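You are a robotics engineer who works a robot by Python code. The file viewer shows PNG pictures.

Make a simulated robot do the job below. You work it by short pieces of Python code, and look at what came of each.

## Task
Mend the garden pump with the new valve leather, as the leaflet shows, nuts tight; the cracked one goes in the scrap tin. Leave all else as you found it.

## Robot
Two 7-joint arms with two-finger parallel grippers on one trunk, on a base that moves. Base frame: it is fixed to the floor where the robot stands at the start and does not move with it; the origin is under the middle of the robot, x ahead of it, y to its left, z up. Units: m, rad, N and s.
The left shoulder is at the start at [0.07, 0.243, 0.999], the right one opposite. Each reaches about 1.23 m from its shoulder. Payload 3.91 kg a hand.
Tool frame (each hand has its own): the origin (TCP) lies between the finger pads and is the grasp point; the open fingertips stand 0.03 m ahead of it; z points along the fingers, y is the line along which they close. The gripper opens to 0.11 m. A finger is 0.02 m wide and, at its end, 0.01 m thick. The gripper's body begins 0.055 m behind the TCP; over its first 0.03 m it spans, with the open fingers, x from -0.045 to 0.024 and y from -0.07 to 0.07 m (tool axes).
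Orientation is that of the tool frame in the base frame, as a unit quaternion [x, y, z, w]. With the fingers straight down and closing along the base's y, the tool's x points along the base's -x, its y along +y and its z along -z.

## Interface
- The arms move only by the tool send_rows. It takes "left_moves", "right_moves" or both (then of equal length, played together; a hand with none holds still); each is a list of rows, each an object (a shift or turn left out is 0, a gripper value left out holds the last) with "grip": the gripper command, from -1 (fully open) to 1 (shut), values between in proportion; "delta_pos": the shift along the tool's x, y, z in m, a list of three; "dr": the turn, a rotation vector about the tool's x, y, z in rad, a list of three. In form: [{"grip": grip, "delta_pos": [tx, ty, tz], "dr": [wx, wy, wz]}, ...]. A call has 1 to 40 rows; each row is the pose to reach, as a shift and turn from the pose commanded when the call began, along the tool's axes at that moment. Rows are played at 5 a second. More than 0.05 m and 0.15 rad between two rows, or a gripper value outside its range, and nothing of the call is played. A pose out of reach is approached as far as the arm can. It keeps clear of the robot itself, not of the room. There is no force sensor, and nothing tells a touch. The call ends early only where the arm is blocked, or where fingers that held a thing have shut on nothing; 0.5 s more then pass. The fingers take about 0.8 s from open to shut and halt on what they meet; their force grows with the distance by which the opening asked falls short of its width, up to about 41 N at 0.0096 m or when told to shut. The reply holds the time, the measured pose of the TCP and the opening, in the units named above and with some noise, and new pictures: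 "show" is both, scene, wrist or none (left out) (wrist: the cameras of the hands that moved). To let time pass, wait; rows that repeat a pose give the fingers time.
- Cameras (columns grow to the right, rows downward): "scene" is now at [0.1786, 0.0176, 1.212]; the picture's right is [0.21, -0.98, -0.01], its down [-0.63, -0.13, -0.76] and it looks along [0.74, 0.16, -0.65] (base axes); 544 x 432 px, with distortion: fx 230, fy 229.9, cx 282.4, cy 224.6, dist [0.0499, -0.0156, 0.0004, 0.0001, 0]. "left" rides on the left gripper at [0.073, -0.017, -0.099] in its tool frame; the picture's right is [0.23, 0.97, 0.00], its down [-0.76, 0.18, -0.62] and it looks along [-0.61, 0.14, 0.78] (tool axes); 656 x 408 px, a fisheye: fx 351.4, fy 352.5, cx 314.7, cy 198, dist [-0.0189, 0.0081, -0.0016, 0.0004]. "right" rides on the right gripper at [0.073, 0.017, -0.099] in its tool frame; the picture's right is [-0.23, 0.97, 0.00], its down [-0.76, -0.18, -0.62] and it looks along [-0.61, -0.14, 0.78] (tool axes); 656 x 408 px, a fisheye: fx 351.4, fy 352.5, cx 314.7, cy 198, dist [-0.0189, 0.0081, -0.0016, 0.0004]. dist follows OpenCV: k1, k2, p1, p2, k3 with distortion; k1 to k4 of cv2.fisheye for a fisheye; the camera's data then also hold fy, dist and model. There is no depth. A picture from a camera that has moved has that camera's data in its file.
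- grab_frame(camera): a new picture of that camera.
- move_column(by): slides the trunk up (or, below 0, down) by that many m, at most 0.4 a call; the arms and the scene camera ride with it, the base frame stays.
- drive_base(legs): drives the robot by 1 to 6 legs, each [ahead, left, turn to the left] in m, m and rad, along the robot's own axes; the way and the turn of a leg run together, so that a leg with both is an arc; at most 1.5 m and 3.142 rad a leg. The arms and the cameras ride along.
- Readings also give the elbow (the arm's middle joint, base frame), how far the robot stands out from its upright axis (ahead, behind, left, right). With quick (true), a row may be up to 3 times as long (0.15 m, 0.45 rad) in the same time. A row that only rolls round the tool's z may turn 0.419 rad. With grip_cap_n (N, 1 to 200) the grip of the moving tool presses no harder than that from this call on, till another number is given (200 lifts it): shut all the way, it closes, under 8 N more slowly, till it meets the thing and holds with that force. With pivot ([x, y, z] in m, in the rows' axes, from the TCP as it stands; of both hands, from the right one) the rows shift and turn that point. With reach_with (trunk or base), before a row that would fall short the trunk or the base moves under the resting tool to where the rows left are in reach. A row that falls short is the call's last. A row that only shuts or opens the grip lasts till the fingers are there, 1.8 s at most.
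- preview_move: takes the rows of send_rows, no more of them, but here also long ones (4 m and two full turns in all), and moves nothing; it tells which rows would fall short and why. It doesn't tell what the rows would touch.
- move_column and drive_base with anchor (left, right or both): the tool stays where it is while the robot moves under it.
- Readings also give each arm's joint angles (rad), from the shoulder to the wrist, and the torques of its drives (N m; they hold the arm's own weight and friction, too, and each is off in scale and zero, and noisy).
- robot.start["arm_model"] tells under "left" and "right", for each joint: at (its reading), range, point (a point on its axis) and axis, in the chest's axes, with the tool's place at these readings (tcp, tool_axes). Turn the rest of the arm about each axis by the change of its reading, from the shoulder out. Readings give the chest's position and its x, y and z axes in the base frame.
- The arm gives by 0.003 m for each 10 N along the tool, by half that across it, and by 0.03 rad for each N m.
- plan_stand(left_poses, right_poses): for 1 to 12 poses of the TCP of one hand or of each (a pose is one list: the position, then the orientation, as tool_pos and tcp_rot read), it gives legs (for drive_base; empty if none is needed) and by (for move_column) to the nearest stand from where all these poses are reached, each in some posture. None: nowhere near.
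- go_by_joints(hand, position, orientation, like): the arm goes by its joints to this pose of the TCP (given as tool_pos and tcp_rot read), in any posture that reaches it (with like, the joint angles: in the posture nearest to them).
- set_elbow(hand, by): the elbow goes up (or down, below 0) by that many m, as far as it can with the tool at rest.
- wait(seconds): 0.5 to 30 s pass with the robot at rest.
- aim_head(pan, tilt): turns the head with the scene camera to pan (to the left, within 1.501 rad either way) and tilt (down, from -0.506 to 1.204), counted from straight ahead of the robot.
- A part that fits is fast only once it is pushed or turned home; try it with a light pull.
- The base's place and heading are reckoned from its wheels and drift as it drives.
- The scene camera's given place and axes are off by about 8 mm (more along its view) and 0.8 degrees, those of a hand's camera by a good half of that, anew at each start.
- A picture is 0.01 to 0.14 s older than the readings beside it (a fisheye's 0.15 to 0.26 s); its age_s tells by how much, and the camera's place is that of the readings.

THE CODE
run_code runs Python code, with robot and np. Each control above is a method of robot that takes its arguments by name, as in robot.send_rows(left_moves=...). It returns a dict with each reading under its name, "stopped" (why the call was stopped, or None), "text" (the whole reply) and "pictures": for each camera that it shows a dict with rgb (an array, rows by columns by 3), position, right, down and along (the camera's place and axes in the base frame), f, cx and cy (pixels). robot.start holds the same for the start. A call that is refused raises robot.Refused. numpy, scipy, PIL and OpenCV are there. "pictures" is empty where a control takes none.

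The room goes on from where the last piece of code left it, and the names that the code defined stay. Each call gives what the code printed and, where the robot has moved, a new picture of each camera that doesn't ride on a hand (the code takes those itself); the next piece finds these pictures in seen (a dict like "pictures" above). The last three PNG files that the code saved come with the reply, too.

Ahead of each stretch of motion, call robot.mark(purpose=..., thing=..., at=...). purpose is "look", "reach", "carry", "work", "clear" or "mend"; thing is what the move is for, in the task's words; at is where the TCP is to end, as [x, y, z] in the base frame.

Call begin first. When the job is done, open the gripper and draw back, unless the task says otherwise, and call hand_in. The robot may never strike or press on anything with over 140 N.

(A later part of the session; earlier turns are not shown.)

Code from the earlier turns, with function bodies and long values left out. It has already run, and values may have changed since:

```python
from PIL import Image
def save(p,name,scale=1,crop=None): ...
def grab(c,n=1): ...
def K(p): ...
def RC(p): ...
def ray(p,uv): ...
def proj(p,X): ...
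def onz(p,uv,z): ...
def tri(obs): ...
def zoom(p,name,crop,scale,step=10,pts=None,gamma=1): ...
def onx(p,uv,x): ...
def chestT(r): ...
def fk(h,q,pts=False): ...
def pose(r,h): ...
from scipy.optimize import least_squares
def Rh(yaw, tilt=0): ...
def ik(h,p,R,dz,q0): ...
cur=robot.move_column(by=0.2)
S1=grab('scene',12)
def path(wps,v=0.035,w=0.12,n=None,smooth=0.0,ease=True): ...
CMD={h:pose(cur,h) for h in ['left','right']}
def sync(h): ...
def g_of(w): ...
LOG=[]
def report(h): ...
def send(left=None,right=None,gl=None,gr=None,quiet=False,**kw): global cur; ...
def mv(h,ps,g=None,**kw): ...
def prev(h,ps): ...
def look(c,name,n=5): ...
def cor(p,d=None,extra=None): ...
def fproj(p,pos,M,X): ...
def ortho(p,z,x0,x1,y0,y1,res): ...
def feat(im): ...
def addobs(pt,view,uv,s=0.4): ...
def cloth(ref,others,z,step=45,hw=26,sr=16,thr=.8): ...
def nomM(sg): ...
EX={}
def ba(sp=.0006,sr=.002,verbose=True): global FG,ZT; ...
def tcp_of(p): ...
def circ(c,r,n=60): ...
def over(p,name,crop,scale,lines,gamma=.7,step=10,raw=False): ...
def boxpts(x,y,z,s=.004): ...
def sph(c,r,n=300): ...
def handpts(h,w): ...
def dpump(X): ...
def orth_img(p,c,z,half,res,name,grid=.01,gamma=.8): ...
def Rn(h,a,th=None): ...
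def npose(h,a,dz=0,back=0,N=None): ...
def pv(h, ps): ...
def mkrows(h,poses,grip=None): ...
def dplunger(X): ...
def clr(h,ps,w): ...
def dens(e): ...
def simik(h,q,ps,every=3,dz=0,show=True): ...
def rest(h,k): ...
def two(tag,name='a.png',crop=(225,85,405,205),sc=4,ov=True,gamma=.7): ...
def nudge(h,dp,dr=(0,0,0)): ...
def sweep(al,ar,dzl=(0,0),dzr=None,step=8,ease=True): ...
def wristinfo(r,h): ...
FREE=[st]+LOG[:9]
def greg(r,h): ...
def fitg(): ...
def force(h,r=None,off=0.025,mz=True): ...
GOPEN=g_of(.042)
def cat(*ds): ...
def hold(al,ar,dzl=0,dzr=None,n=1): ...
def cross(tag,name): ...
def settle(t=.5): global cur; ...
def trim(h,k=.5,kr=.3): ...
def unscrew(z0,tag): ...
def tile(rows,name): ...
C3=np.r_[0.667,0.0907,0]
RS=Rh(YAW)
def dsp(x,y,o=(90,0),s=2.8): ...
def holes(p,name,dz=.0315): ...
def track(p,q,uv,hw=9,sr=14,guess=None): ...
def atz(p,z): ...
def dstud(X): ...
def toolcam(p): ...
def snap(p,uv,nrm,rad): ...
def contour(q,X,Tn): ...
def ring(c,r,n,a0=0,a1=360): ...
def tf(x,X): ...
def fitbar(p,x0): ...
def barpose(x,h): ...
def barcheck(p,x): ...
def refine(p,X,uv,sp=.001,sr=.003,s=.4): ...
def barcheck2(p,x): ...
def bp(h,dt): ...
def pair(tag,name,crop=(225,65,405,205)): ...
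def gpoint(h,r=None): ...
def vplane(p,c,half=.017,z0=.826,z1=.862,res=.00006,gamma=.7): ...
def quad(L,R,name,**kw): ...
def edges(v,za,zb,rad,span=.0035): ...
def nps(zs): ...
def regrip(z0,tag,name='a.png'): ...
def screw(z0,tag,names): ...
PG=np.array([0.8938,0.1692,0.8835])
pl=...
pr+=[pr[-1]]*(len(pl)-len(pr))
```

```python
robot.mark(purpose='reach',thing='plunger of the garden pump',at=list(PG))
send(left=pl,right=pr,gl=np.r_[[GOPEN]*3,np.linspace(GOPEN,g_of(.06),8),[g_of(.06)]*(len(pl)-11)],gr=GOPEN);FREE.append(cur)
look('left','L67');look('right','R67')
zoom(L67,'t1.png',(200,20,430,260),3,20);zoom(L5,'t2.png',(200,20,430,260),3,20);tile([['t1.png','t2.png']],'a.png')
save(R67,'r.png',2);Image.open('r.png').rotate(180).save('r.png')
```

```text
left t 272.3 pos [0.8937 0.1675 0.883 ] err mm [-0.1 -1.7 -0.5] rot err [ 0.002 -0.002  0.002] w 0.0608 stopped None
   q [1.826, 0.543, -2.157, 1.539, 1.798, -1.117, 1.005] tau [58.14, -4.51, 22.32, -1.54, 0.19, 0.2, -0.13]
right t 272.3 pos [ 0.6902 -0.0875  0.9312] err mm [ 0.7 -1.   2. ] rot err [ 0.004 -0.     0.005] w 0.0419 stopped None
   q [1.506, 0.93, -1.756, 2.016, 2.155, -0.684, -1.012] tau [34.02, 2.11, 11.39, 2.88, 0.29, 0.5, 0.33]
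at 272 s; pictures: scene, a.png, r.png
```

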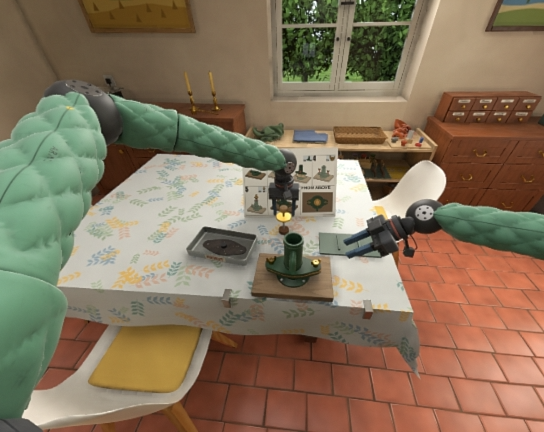

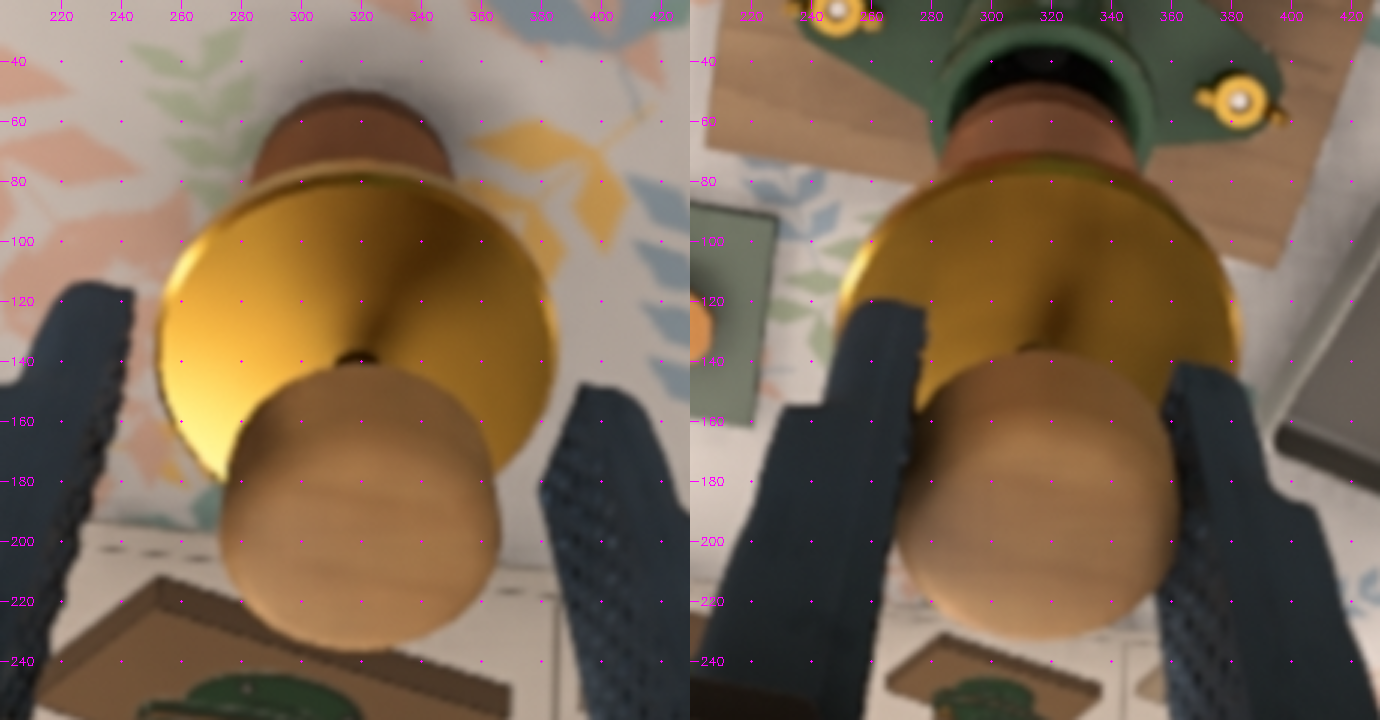

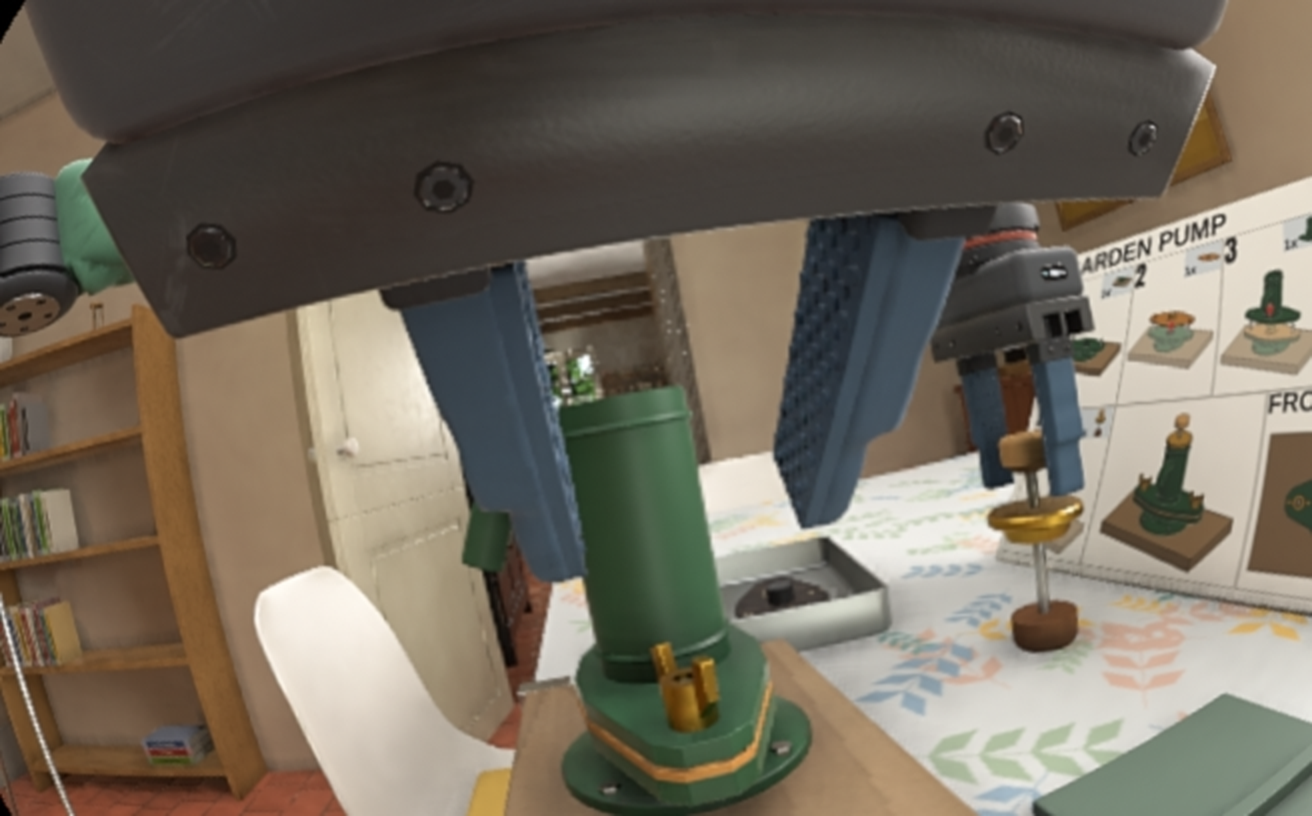

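```python
PG2=PG+[.0006,.001,.0005]
mv('left',[(PG2,RS)]*2,[g_of(.045),1]);print(force('left'))
assert .03<cur['left_width']<.036
trim('left',.5,.2)
PA=np.array([0.667,0.0912,1.081])
pl=path([CMD['left'],(PG2+[0,0,.10],RS),(np.array([.77,.127,1.105]),RS),(PA+[0,0,.025],RS),(PA+[0,0,.005],RS)],smooth=.03)+[(PA,RS)]
PLP=boxpts((-.022,.022),(-.022,.022),(.1,.13));print([int(1000*dpump(p+R.apply(PLP)).min()) for p,R in pl])
robot.mark(purpose='carry',thing='plunger, into the barrel',at=[.667,.0912,.994])
mv('left',pl,1,quiet=True);settle();report('left')
look('left','L68');look('right','R68');look('scene','S68',10)
ims=[vplane(p,C3,half=.04,z0=.925,z1=.99,res=.00012)[0] for p in(R68,S68)]
Image.fromarray(np.hstack(ims)).save('a.png')
over(L68,'b.png',(225,0,405,120),7,[circ([.667,.0912,.945],.0245),circ([.667,.0912,.971],.0215)])
```

```text
left t 273.2 pos [0.8942 0.1685 0.8842] err mm [-0.2 -1.7  0.2] rot err [-0.002 -0.     0.   ] w 0.0327 stopped None
   q [1.824, 0.546, -2.154, 1.539, 1.799, -1.119, 1.0] tau [56.89, -5.07, 21.61, -1.09, 0.25, 0.27, 0.06]
[ 0.58 -0.85 -2.46  0.27]
[185, 185, 184, 170, 147, 123, 99, 76, 54, 34, 30, 25, 10, 6]
left t 277.6 pos [0.6659 0.0915 1.0809] err mm [-1.1  0.3 -0.1] rot err [0.002 0.002 0.   ] w 0.0327 stopped None
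   q [2.161, 0.639, -2.077, 2.096, 1.897, -1.237, 1.405] tau [48.4, -6.32, 22.77, -5.12, 0.23, -0.04, -0.39]
at 278 s; pictures: scene, a.png, b.png
```

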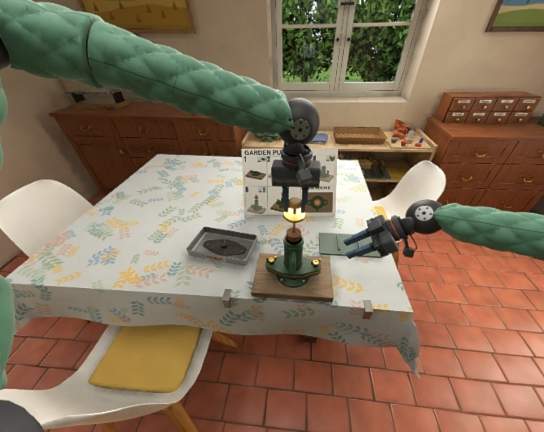

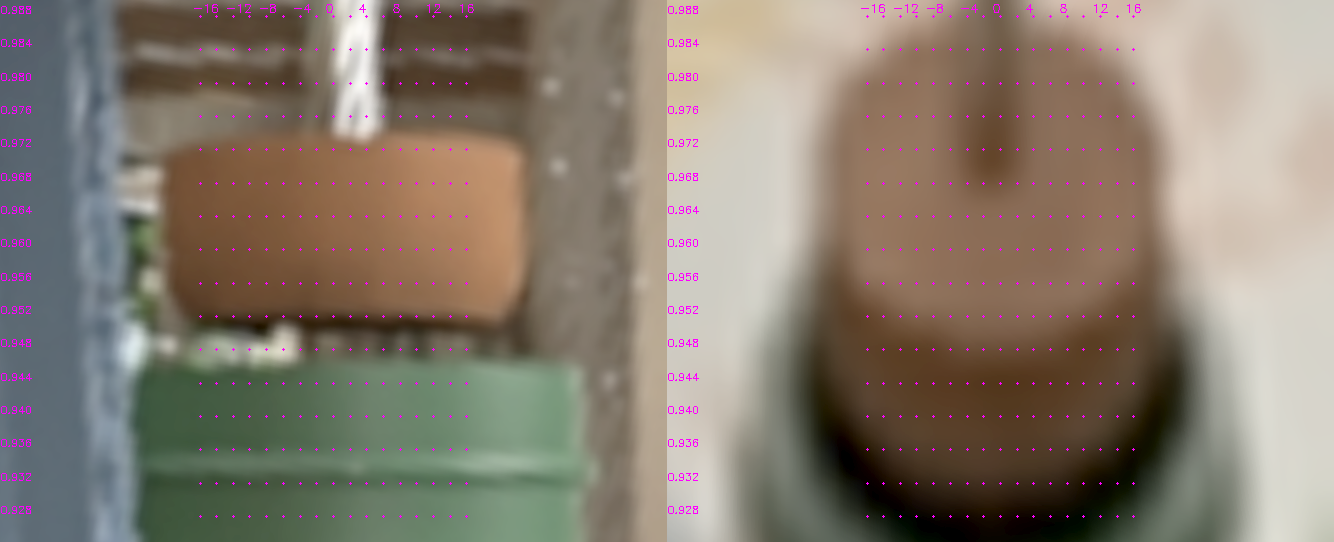

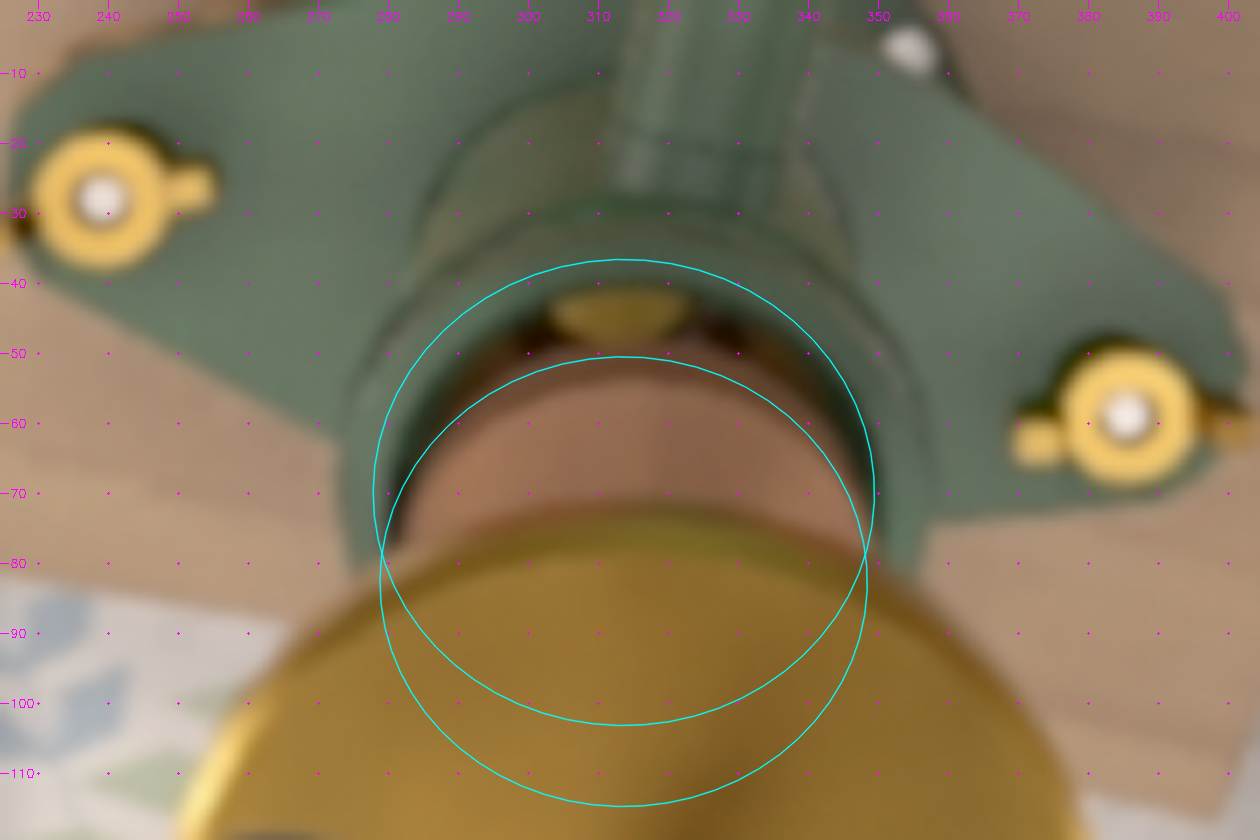

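```python
PB=PA+[.0005,-.0008,0]
mv('left',[(atz(PB,z),RS) for z in(1.078,1.072,1.064)],1);f=force('left');print(f)
if f[2]>-4:
    mv('left',[(atz(PB,z),RS) for z in(1.054,1.040,1.026,1.014,1.006,1.001)],1);f=force('left');print(f)
look('right','R69');look('left','L69')
Image.fromarray(vplane(R69,C3,half=.045,z0=.925,z1=1.0,res=.00012)[0]).save('a.png')
```

```text
left t 279.2 pos [0.6664 0.0897 1.0655] err mm [-1.1 -0.7  1.5] rot err [0.008 0.    0.002] w 0.0327 stopped None
   q [2.14, 0.63, -2.084, 2.1, 1.869, -1.223, 1.421] tau [49.31, -7.56, 23.14, -3.42, -0.16, 0.58, -0.29]
[ 1.94 -1.68  3.84 -0.07]
left t 280.8 pos [0.668  0.0889 1.0008] err mm [ 0.5 -1.5 -0.2] rot err [0.008 0.002 0.004] w 0.0327 stopped None
   q [2.075, 0.607, -2.142, 2.103, 1.784, -1.148, 1.454] tau [51.53, -5.92, 21.55, -2.26, 0.43, 0.54, -0.2]
[-0.68 -1.85  3.4   0.03]
at 281 s; pictures: scene, a.png
```

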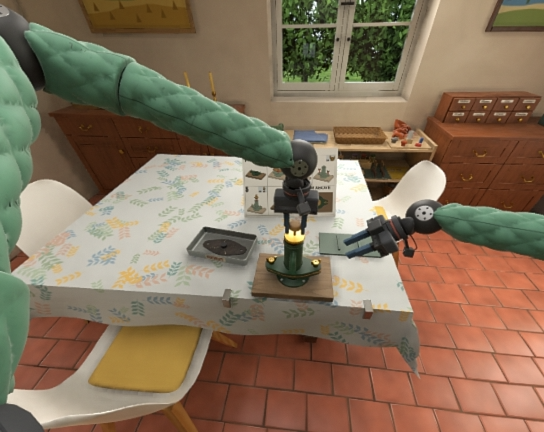

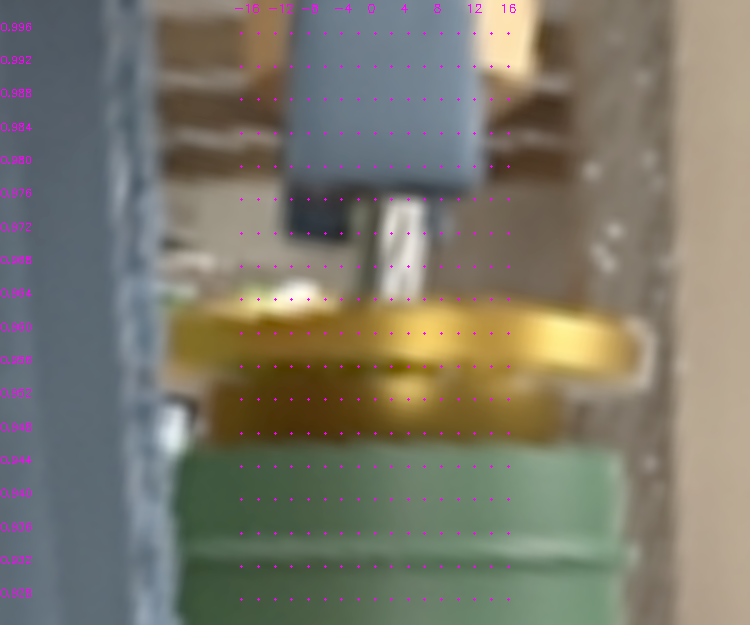

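```python
robot.mark(purpose='work',thing='plunger, pressed home',at=list(atz(PB,.993)))
PB2=PB+[0,.0005,0]
mv('left',[(atz(PB2,z),RS) for z in(.997,.993,.9885)],1);print(force('left'))
look('right','R70');look('left','L70')
Image.fromarray(vplane(R70,C3,half=.045,z0=.925,z1=1.0,res=.00012)[0]).save('a.png')
zoom(L70,'t1.png',(180,0,450,260),2.6,20);zoom(L4,'t2.png',(180,0,450,260),2.6,20);tile([['t1.png','t2.png']],'b.png')
```

```text
left t 281.5 pos [0.6669 0.0912 0.9952] err mm [-0.6  0.3  6.7] rot err [ 0.    -0.004  0.   ] w 0.0327 stopped None
   q [2.063, 0.611, -2.143, 2.103, 1.765, -1.138, 1.457] tau [38.74, -10.37, 15.88, -0.6, -0.28, 2.28, -0.21]
[  4.54  -9.09 -18.99   0.01]
at 282 s; pictures: scene, a.png, b.png
```

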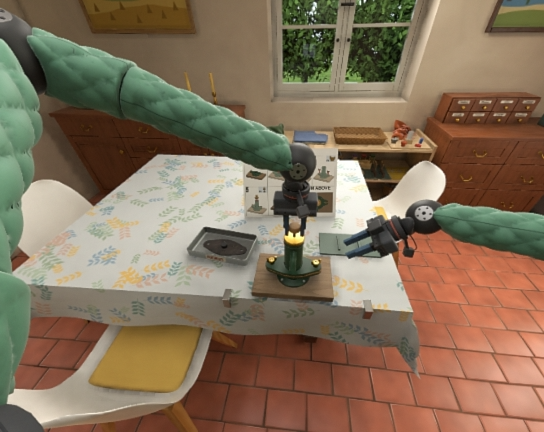

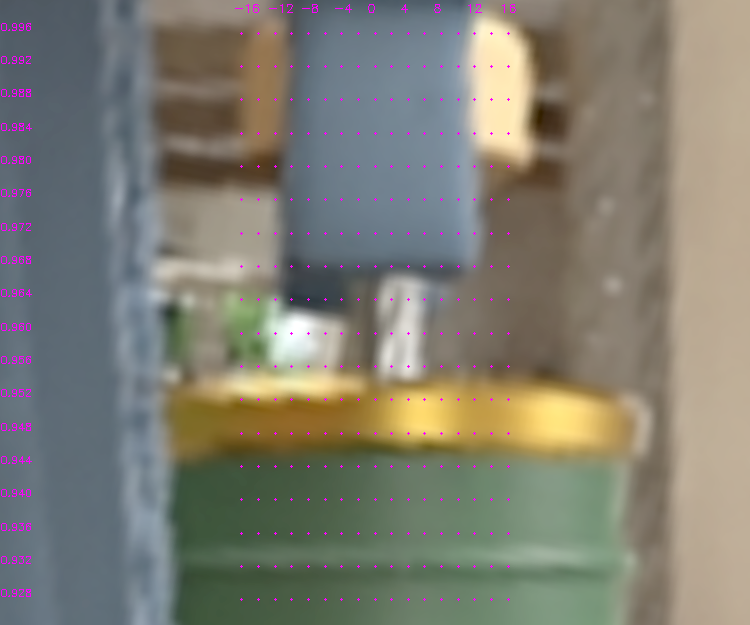

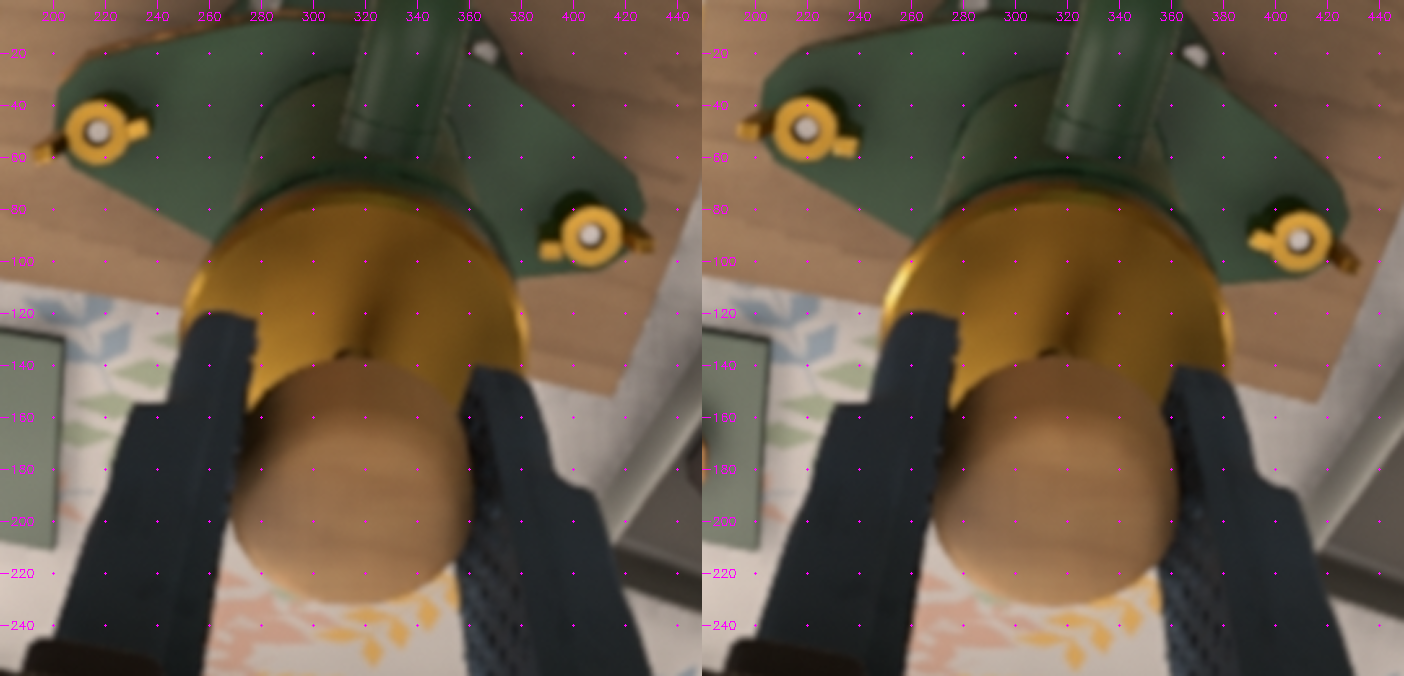

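```python
PB3=PB2+[0,.0005,0]
mv('left',[(atz(PB3,.9985),RS)],1,quiet=True);settle();report('left');print(force('left'))
look('right','R71');look('left','L71')
Image.fromarray(np.hstack([vplane(p,C3,half=.045,z0=.925,z1=1.0,res=.00014)[0] for p in(R70,R71)])).save('a.png')
```

```text
left t 282.7 pos [0.6669 0.0908 0.9996] err mm [-0.6 -0.6  1.1] rot err [0.004 0.004 0.   ] w 0.0327 stopped None
   q [2.068, 0.613, -2.138, 2.103, 1.777, -1.15, 1.454] tau [51.45, -4.65, 22.85, -1.59, 0.17, 0.77, -0.13]
[ 0.89 -2.53  4.25  0.09]
at 283 s; pictures: scene, a.png
```

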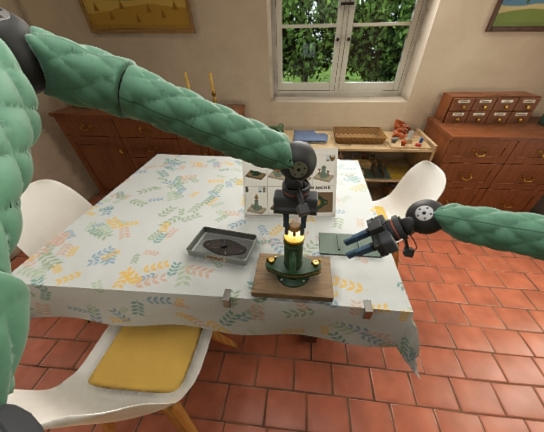

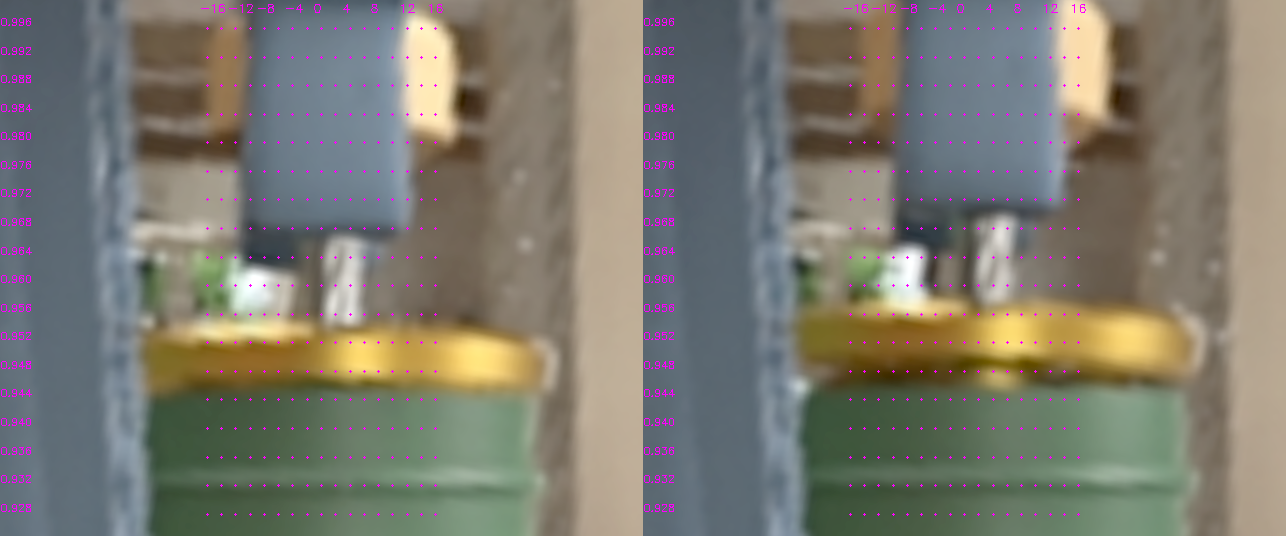

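```python
feats=[((220.3,46.3),.8445),((409.8,90.5),.8445),((416.3,153.3),.781),((171.7,101.7),.781),((370,19),.791),((320,52),.915),((205,128),.76),((470,135),.786),((140,40),.755),((480,50),.755)]
q3=cor(L3,extra=EX['L3']);FX=np.array([onz(q3,u,z) for u,z in feats])
def fitcirc(p,q,c,r,angs):
    x=np.r_[c[:2],r]
    t=np.radians(angs);U=np.c_[np.cos(t),np.sin(t),0*t];Tn=np.c_[-np.sin(t),np.cos(t),0*t]
    for rad in(3,2,1.5):
        a,nr=contour(q,np.r_[x[:2],c[2]]+x[2]*U,Tn);e,g=snap(p,a,nr,rad)
        x=least_squares(lambda y:((proj(q,np.r_[y[:2],c[2]]+y[2]*U)-e)*nr).sum(1),x,loss='cauchy',f_scale=.4,x_scale=1e-3).x
    return (x*1000).round(2)
for n,p in [('L3',L3),('L4',L4),('L70',L70),('L71',L71)]:
    T=[track(L3,p,u,8,6,g) for (u,z),g in zip(feats,proj(cor(p),FX))];ok=[i for i,t in enumerate(T) if t[1]>.8]
    e,res=refine(p,FX[ok],[T[i][0] for i in ok],sp=.002,sr=.006,s=.2);q=cor(p,extra=e)
    print(n,len(ok),abs(res).mean().round(2),'cap',fitcirc(p,q,[.667,.0907,.949],.0305,np.r_[np.arange(100,150,2),np.arange(235,275,2)]),'knob',fitcirc(p,q,[.667,.0907,.994],.0168,np.arange(-50,70,3)))
zoom(L3,'t1.png',(230,20,410,190),3.8,20,gamma=.6);zoom(L4,'t2.png',(230,20,410,190),3.8,20,gamma=.6);tile([['t1.png','t2.png']],'b.png')
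print([(r['t'],r['left_joint torques']) for r in LOG[1:4]])
```

```text
L3 10 0.01 cap [665.85  89.96  30.09] knob [667.48  90.73  16.47]
L4 8 0.12 cap [668.47  90.53  29.73] knob [667.49  89.94  16.44]
L70 8 0.32 cap [665.4   89.39  29.76] knob [667.89  89.94  16.58]
L71 8 0.72 cap [666.84  89.94  30.41] knob [670.02  90.53  16.9 ]
[(7.5, [49.26, 0.4, 22.53, 4.2, 0.17, 0.43, -0.38]), (8.6, [49.21, -0.45, 21.36, 2.49, 0.23, 0.23, -0.14]), (11.1, [50.34, -1.07, 22.49, -0.86, 0.17, 0.43, -0.2])]
at 283 s; pictures: b.png
```

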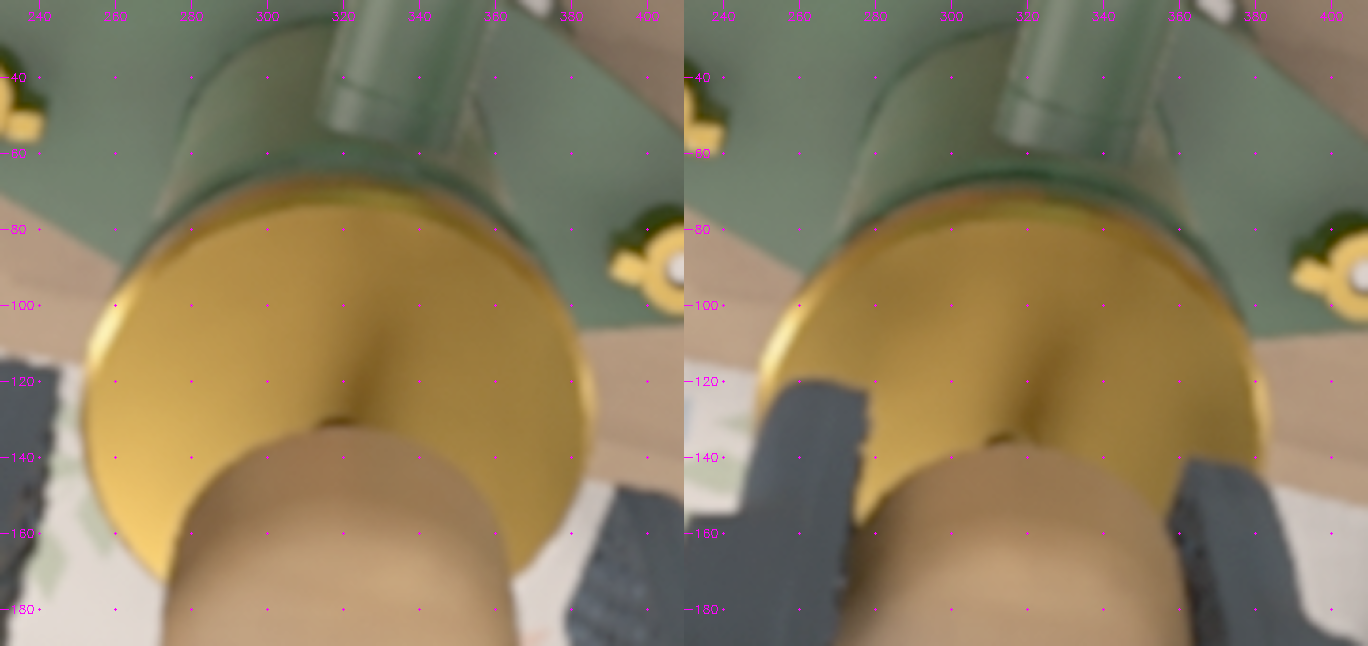

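```python
mv('left',[(atz(PB3,z),RS) for z in(1.006,1.012,1.010,1.003,.997,.992,.987)],1);print(force('left'))
look('right','R72')
robot.mark(purpose='clear',thing='plunger',at=[.66,.16,1.12])
mv('left',[(atz(PB3,.993),RS)]*2,[g_of(.036),g_of(.065)]);print(force('left'))
look('right','R73');look('left','L73')
Image.fromarray(np.hstack([vplane(p,C3,half=.045,z0=.925,z1=1.0,res=.00014)[0] for p in(R72,R73)])).save('a.png')
zoom(L3,'t1.png',(230,20,410,190),3.8,20,gamma=.6);zoom(L73,'t2.png',(230,20,410,190),3.8,20,gamma=.6);tile([['t1.png','t2.png']],'b.png')
```

```text
left t 284.5 pos [0.6671 0.0913 0.995 ] err mm [-0.4 -0.1  8. ] rot err [-0.004 -0.002  0.002] w 0.0327 stopped None
   q [2.061, 0.616, -2.142, 2.103, 1.765, -1.138, 1.456] tau [40.25, -8.27, 15.06, -3.16, -0.27, 0.65, -0.17]
[  3.    -1.8  -14.6    0.05]
left t 285.6 pos [0.668  0.0907 0.9937] err mm [ 0.5 -0.7  0.7] rot err [0.004 0.    0.002] w 0.065 stopped None
   q [2.063, 0.611, -2.143, 2.101, 1.766, -1.143, 1.457] tau [47.04, -5.64, 19.31, -1.78, 0.18, 0.32, 0.08]
[ 0.79 -0.56 -2.72  0.3 ]
at 286 s; pictures: scene, a.png, b.png
```

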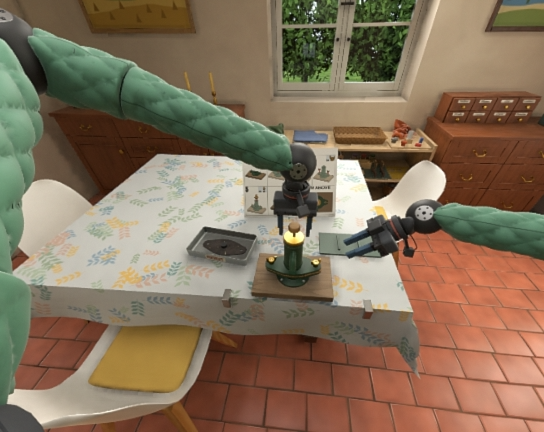

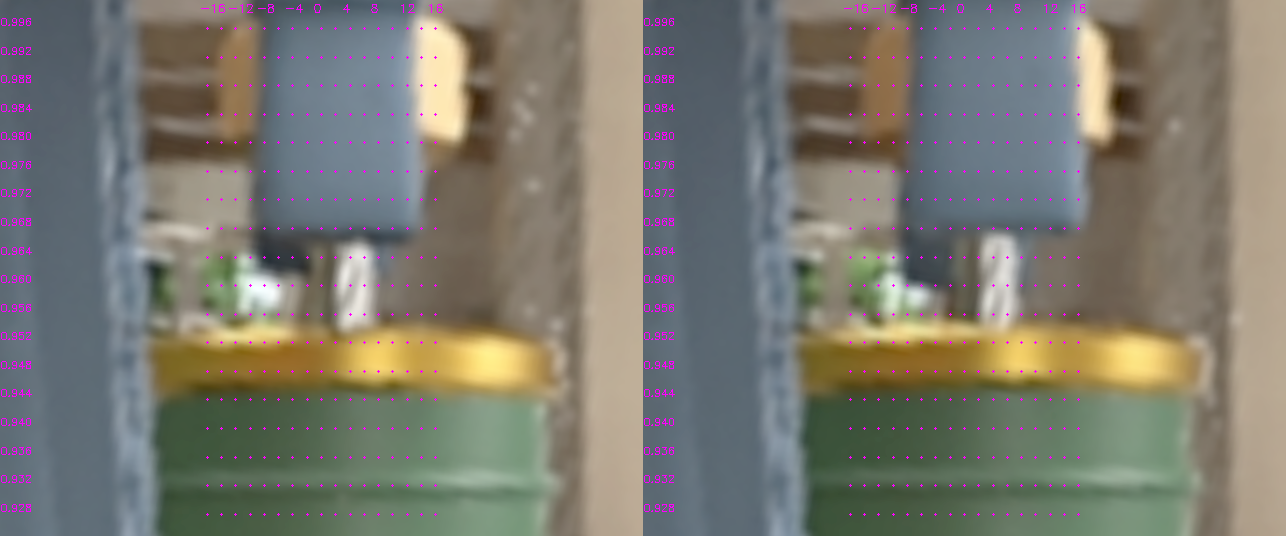

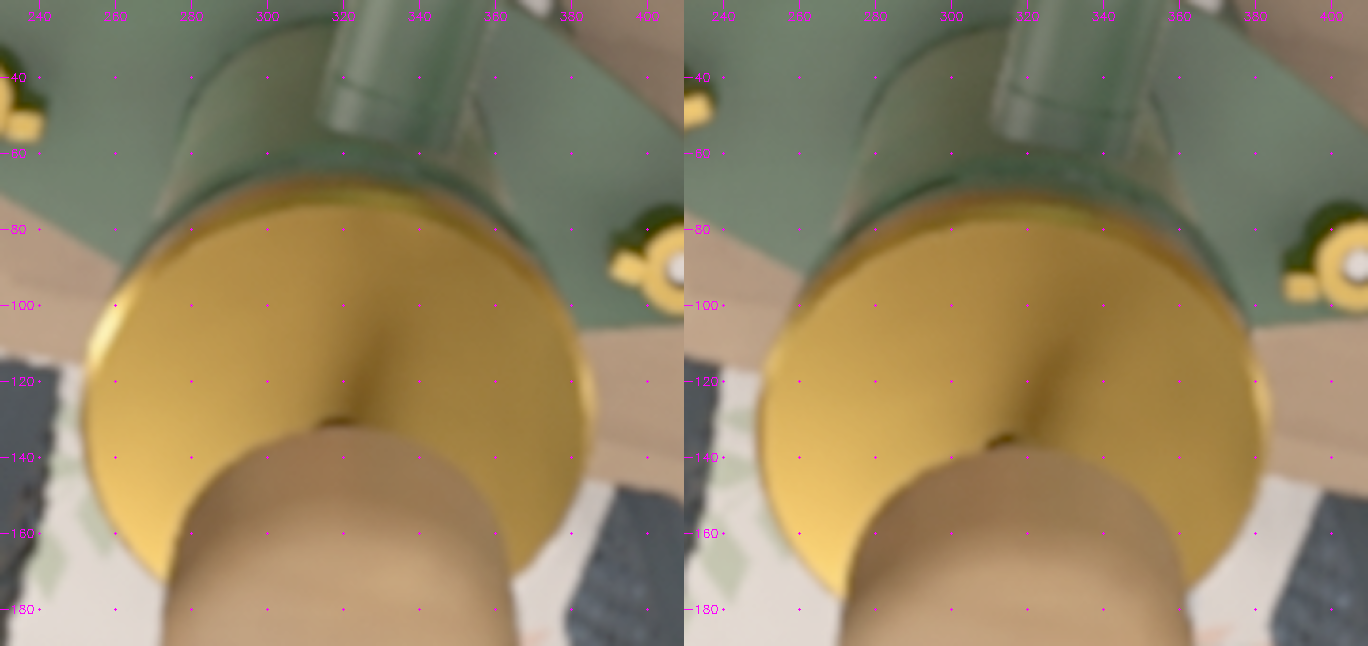

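```python
robot.mark(purpose='clear',thing='garden pump',at=[.61,.26,1.13])
pl=path([CMD['left'],(atz(PB3,1.085),RS),(np.array([.61,.26,1.13]),RS)],smooth=.03)
pr=path([CMD['right'],(np.array([.67,-.25,1.02]),CMD['right'][1])],n=len(pl))
r=robot.preview_move(left_moves=mkrows('left',pl),right_moves=mkrows('right',pr));print(r['text']);assert 'every row' in r['text']
send(left=pl,right=pr,gl=np.linspace(g_of(.065),-1,len(pl)),gr=np.linspace(GOPEN,-1,len(pl)))
look('scene','S74',12);look('left','L74');look('right','R74')
zoom(S1,'t1.png',(170,140,400,320),3,0);zoom(S74,'t2.png',(170,140,400,320),3,0);tile([['t1.png','t2.png']],'a.png')
save(L74,'l.png',2);Image.open('l.png').rotate(180).save('l.png')
save(R74,'r.png',2);Image.open('r.png').rotate(180).save('r.png')
```

```text
every row is in reach
left t 288.5 pos [0.6109 0.2613 1.1322] err mm [0.9 1.3 2.2] rot err [ 0.002 -0.004 -0.004] w 0.1099 stopped None
   q [2.32, 1.014, -2.136, 2.241, 1.894, -1.408, 1.208] tau [36.68, -16.06, 19.59, -4.14, -0.08, 0.17, -0.21]
right t 288.5 pos [ 0.6694 -0.2499  1.0226] err mm [-0.6  0.1  2.6] rot err [ 0.003  0.003 -0.002] w 0.1102 stopped None
   q [1.569, 1.222, -1.656, 2.046, 2.327, -0.962, -1.164] tau [26.36, 0.27, 12.69, 1.35, 0.64, 0.29, 0.11]
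at 288 s; pictures: scene, a.png, l.png, r.png
```

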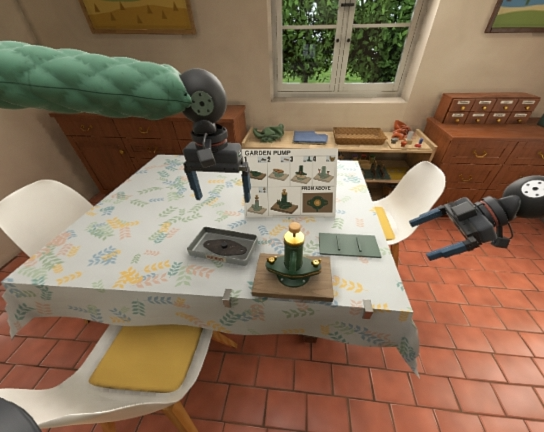

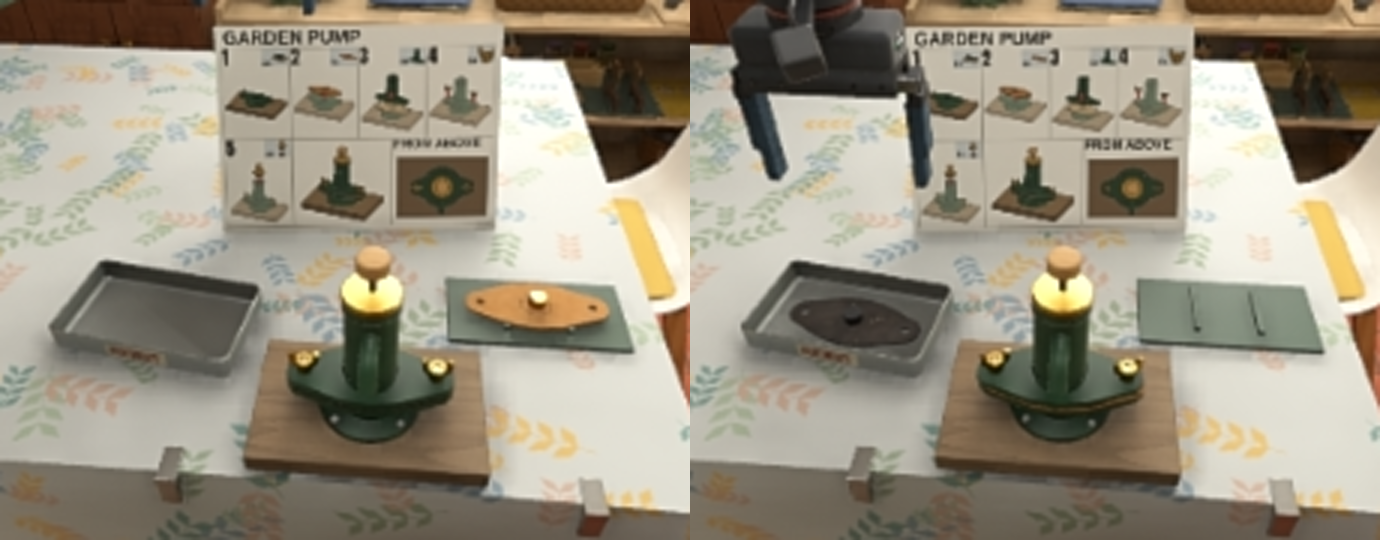

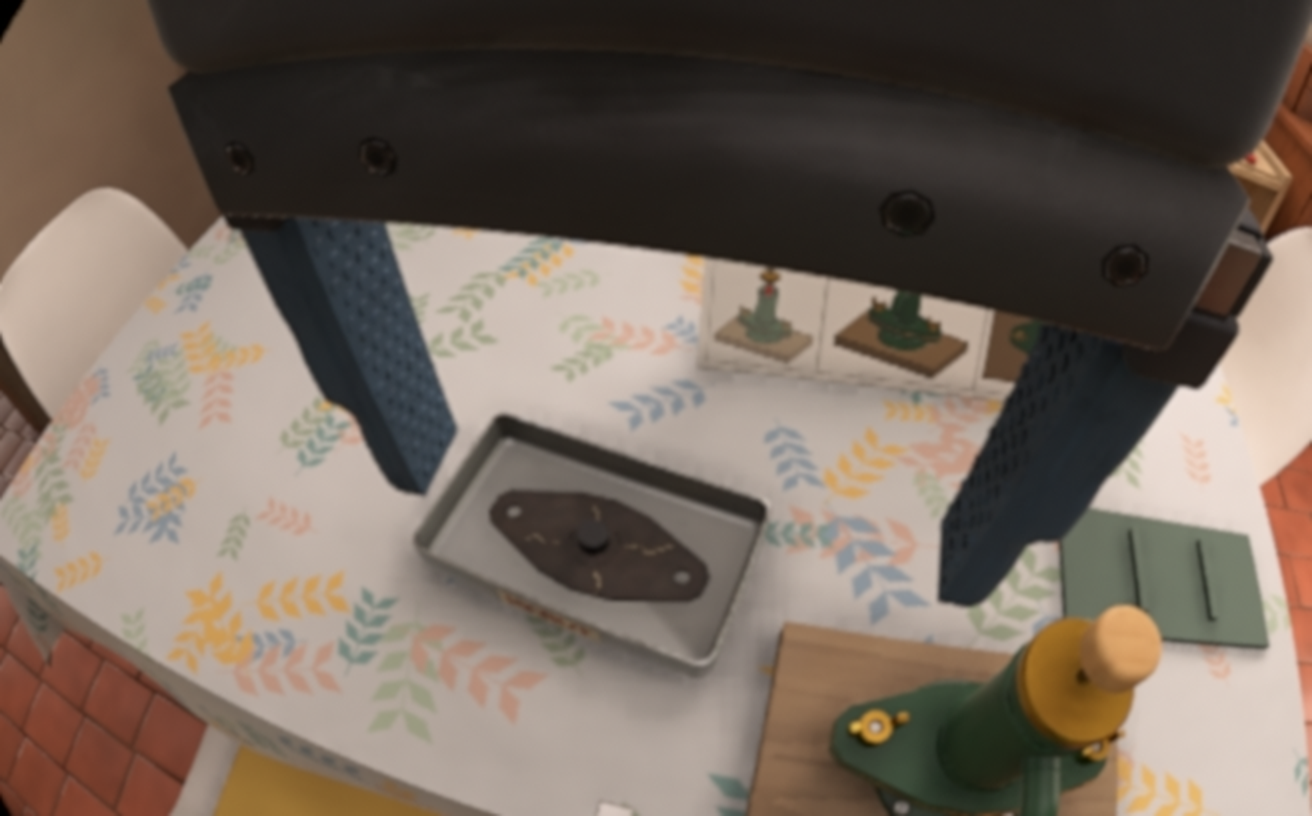

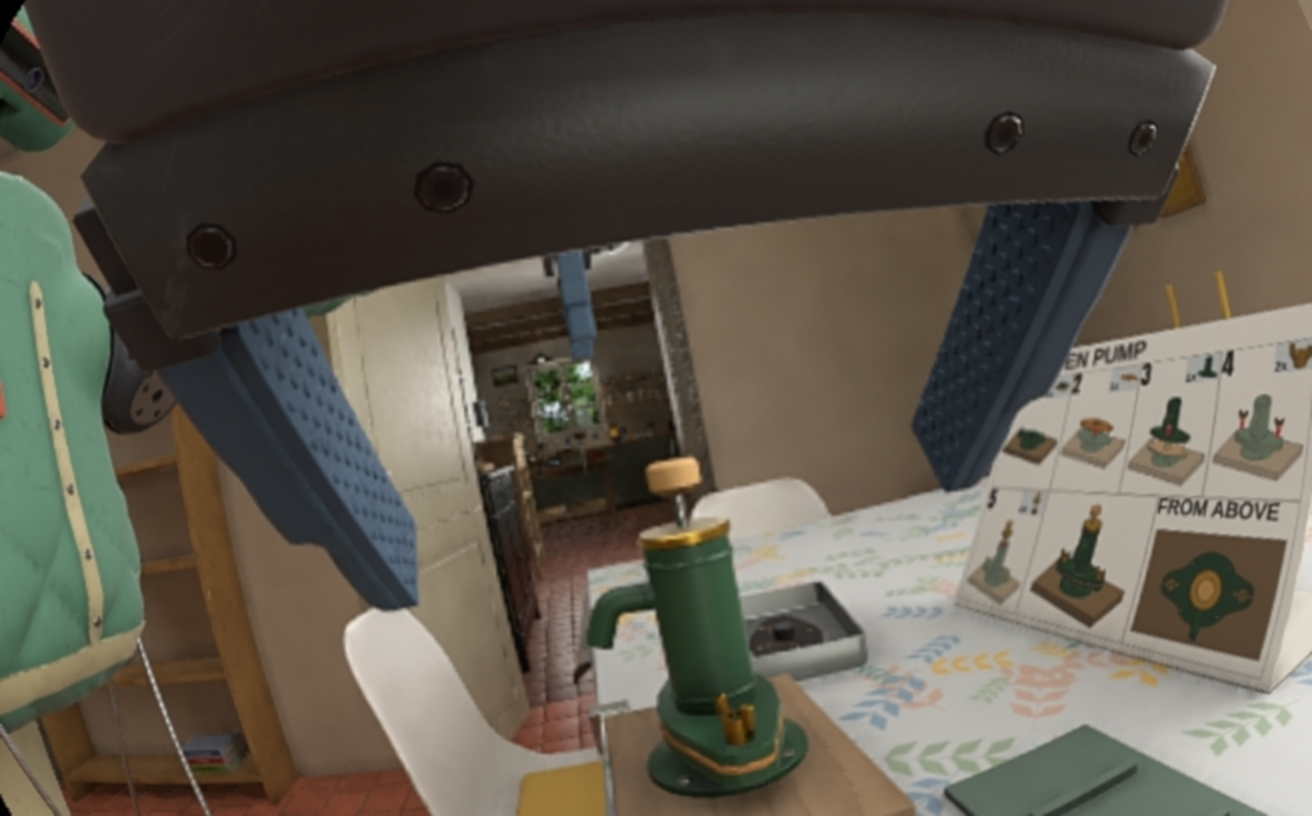

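Request:
hand_in()

```text
Handed in.
```

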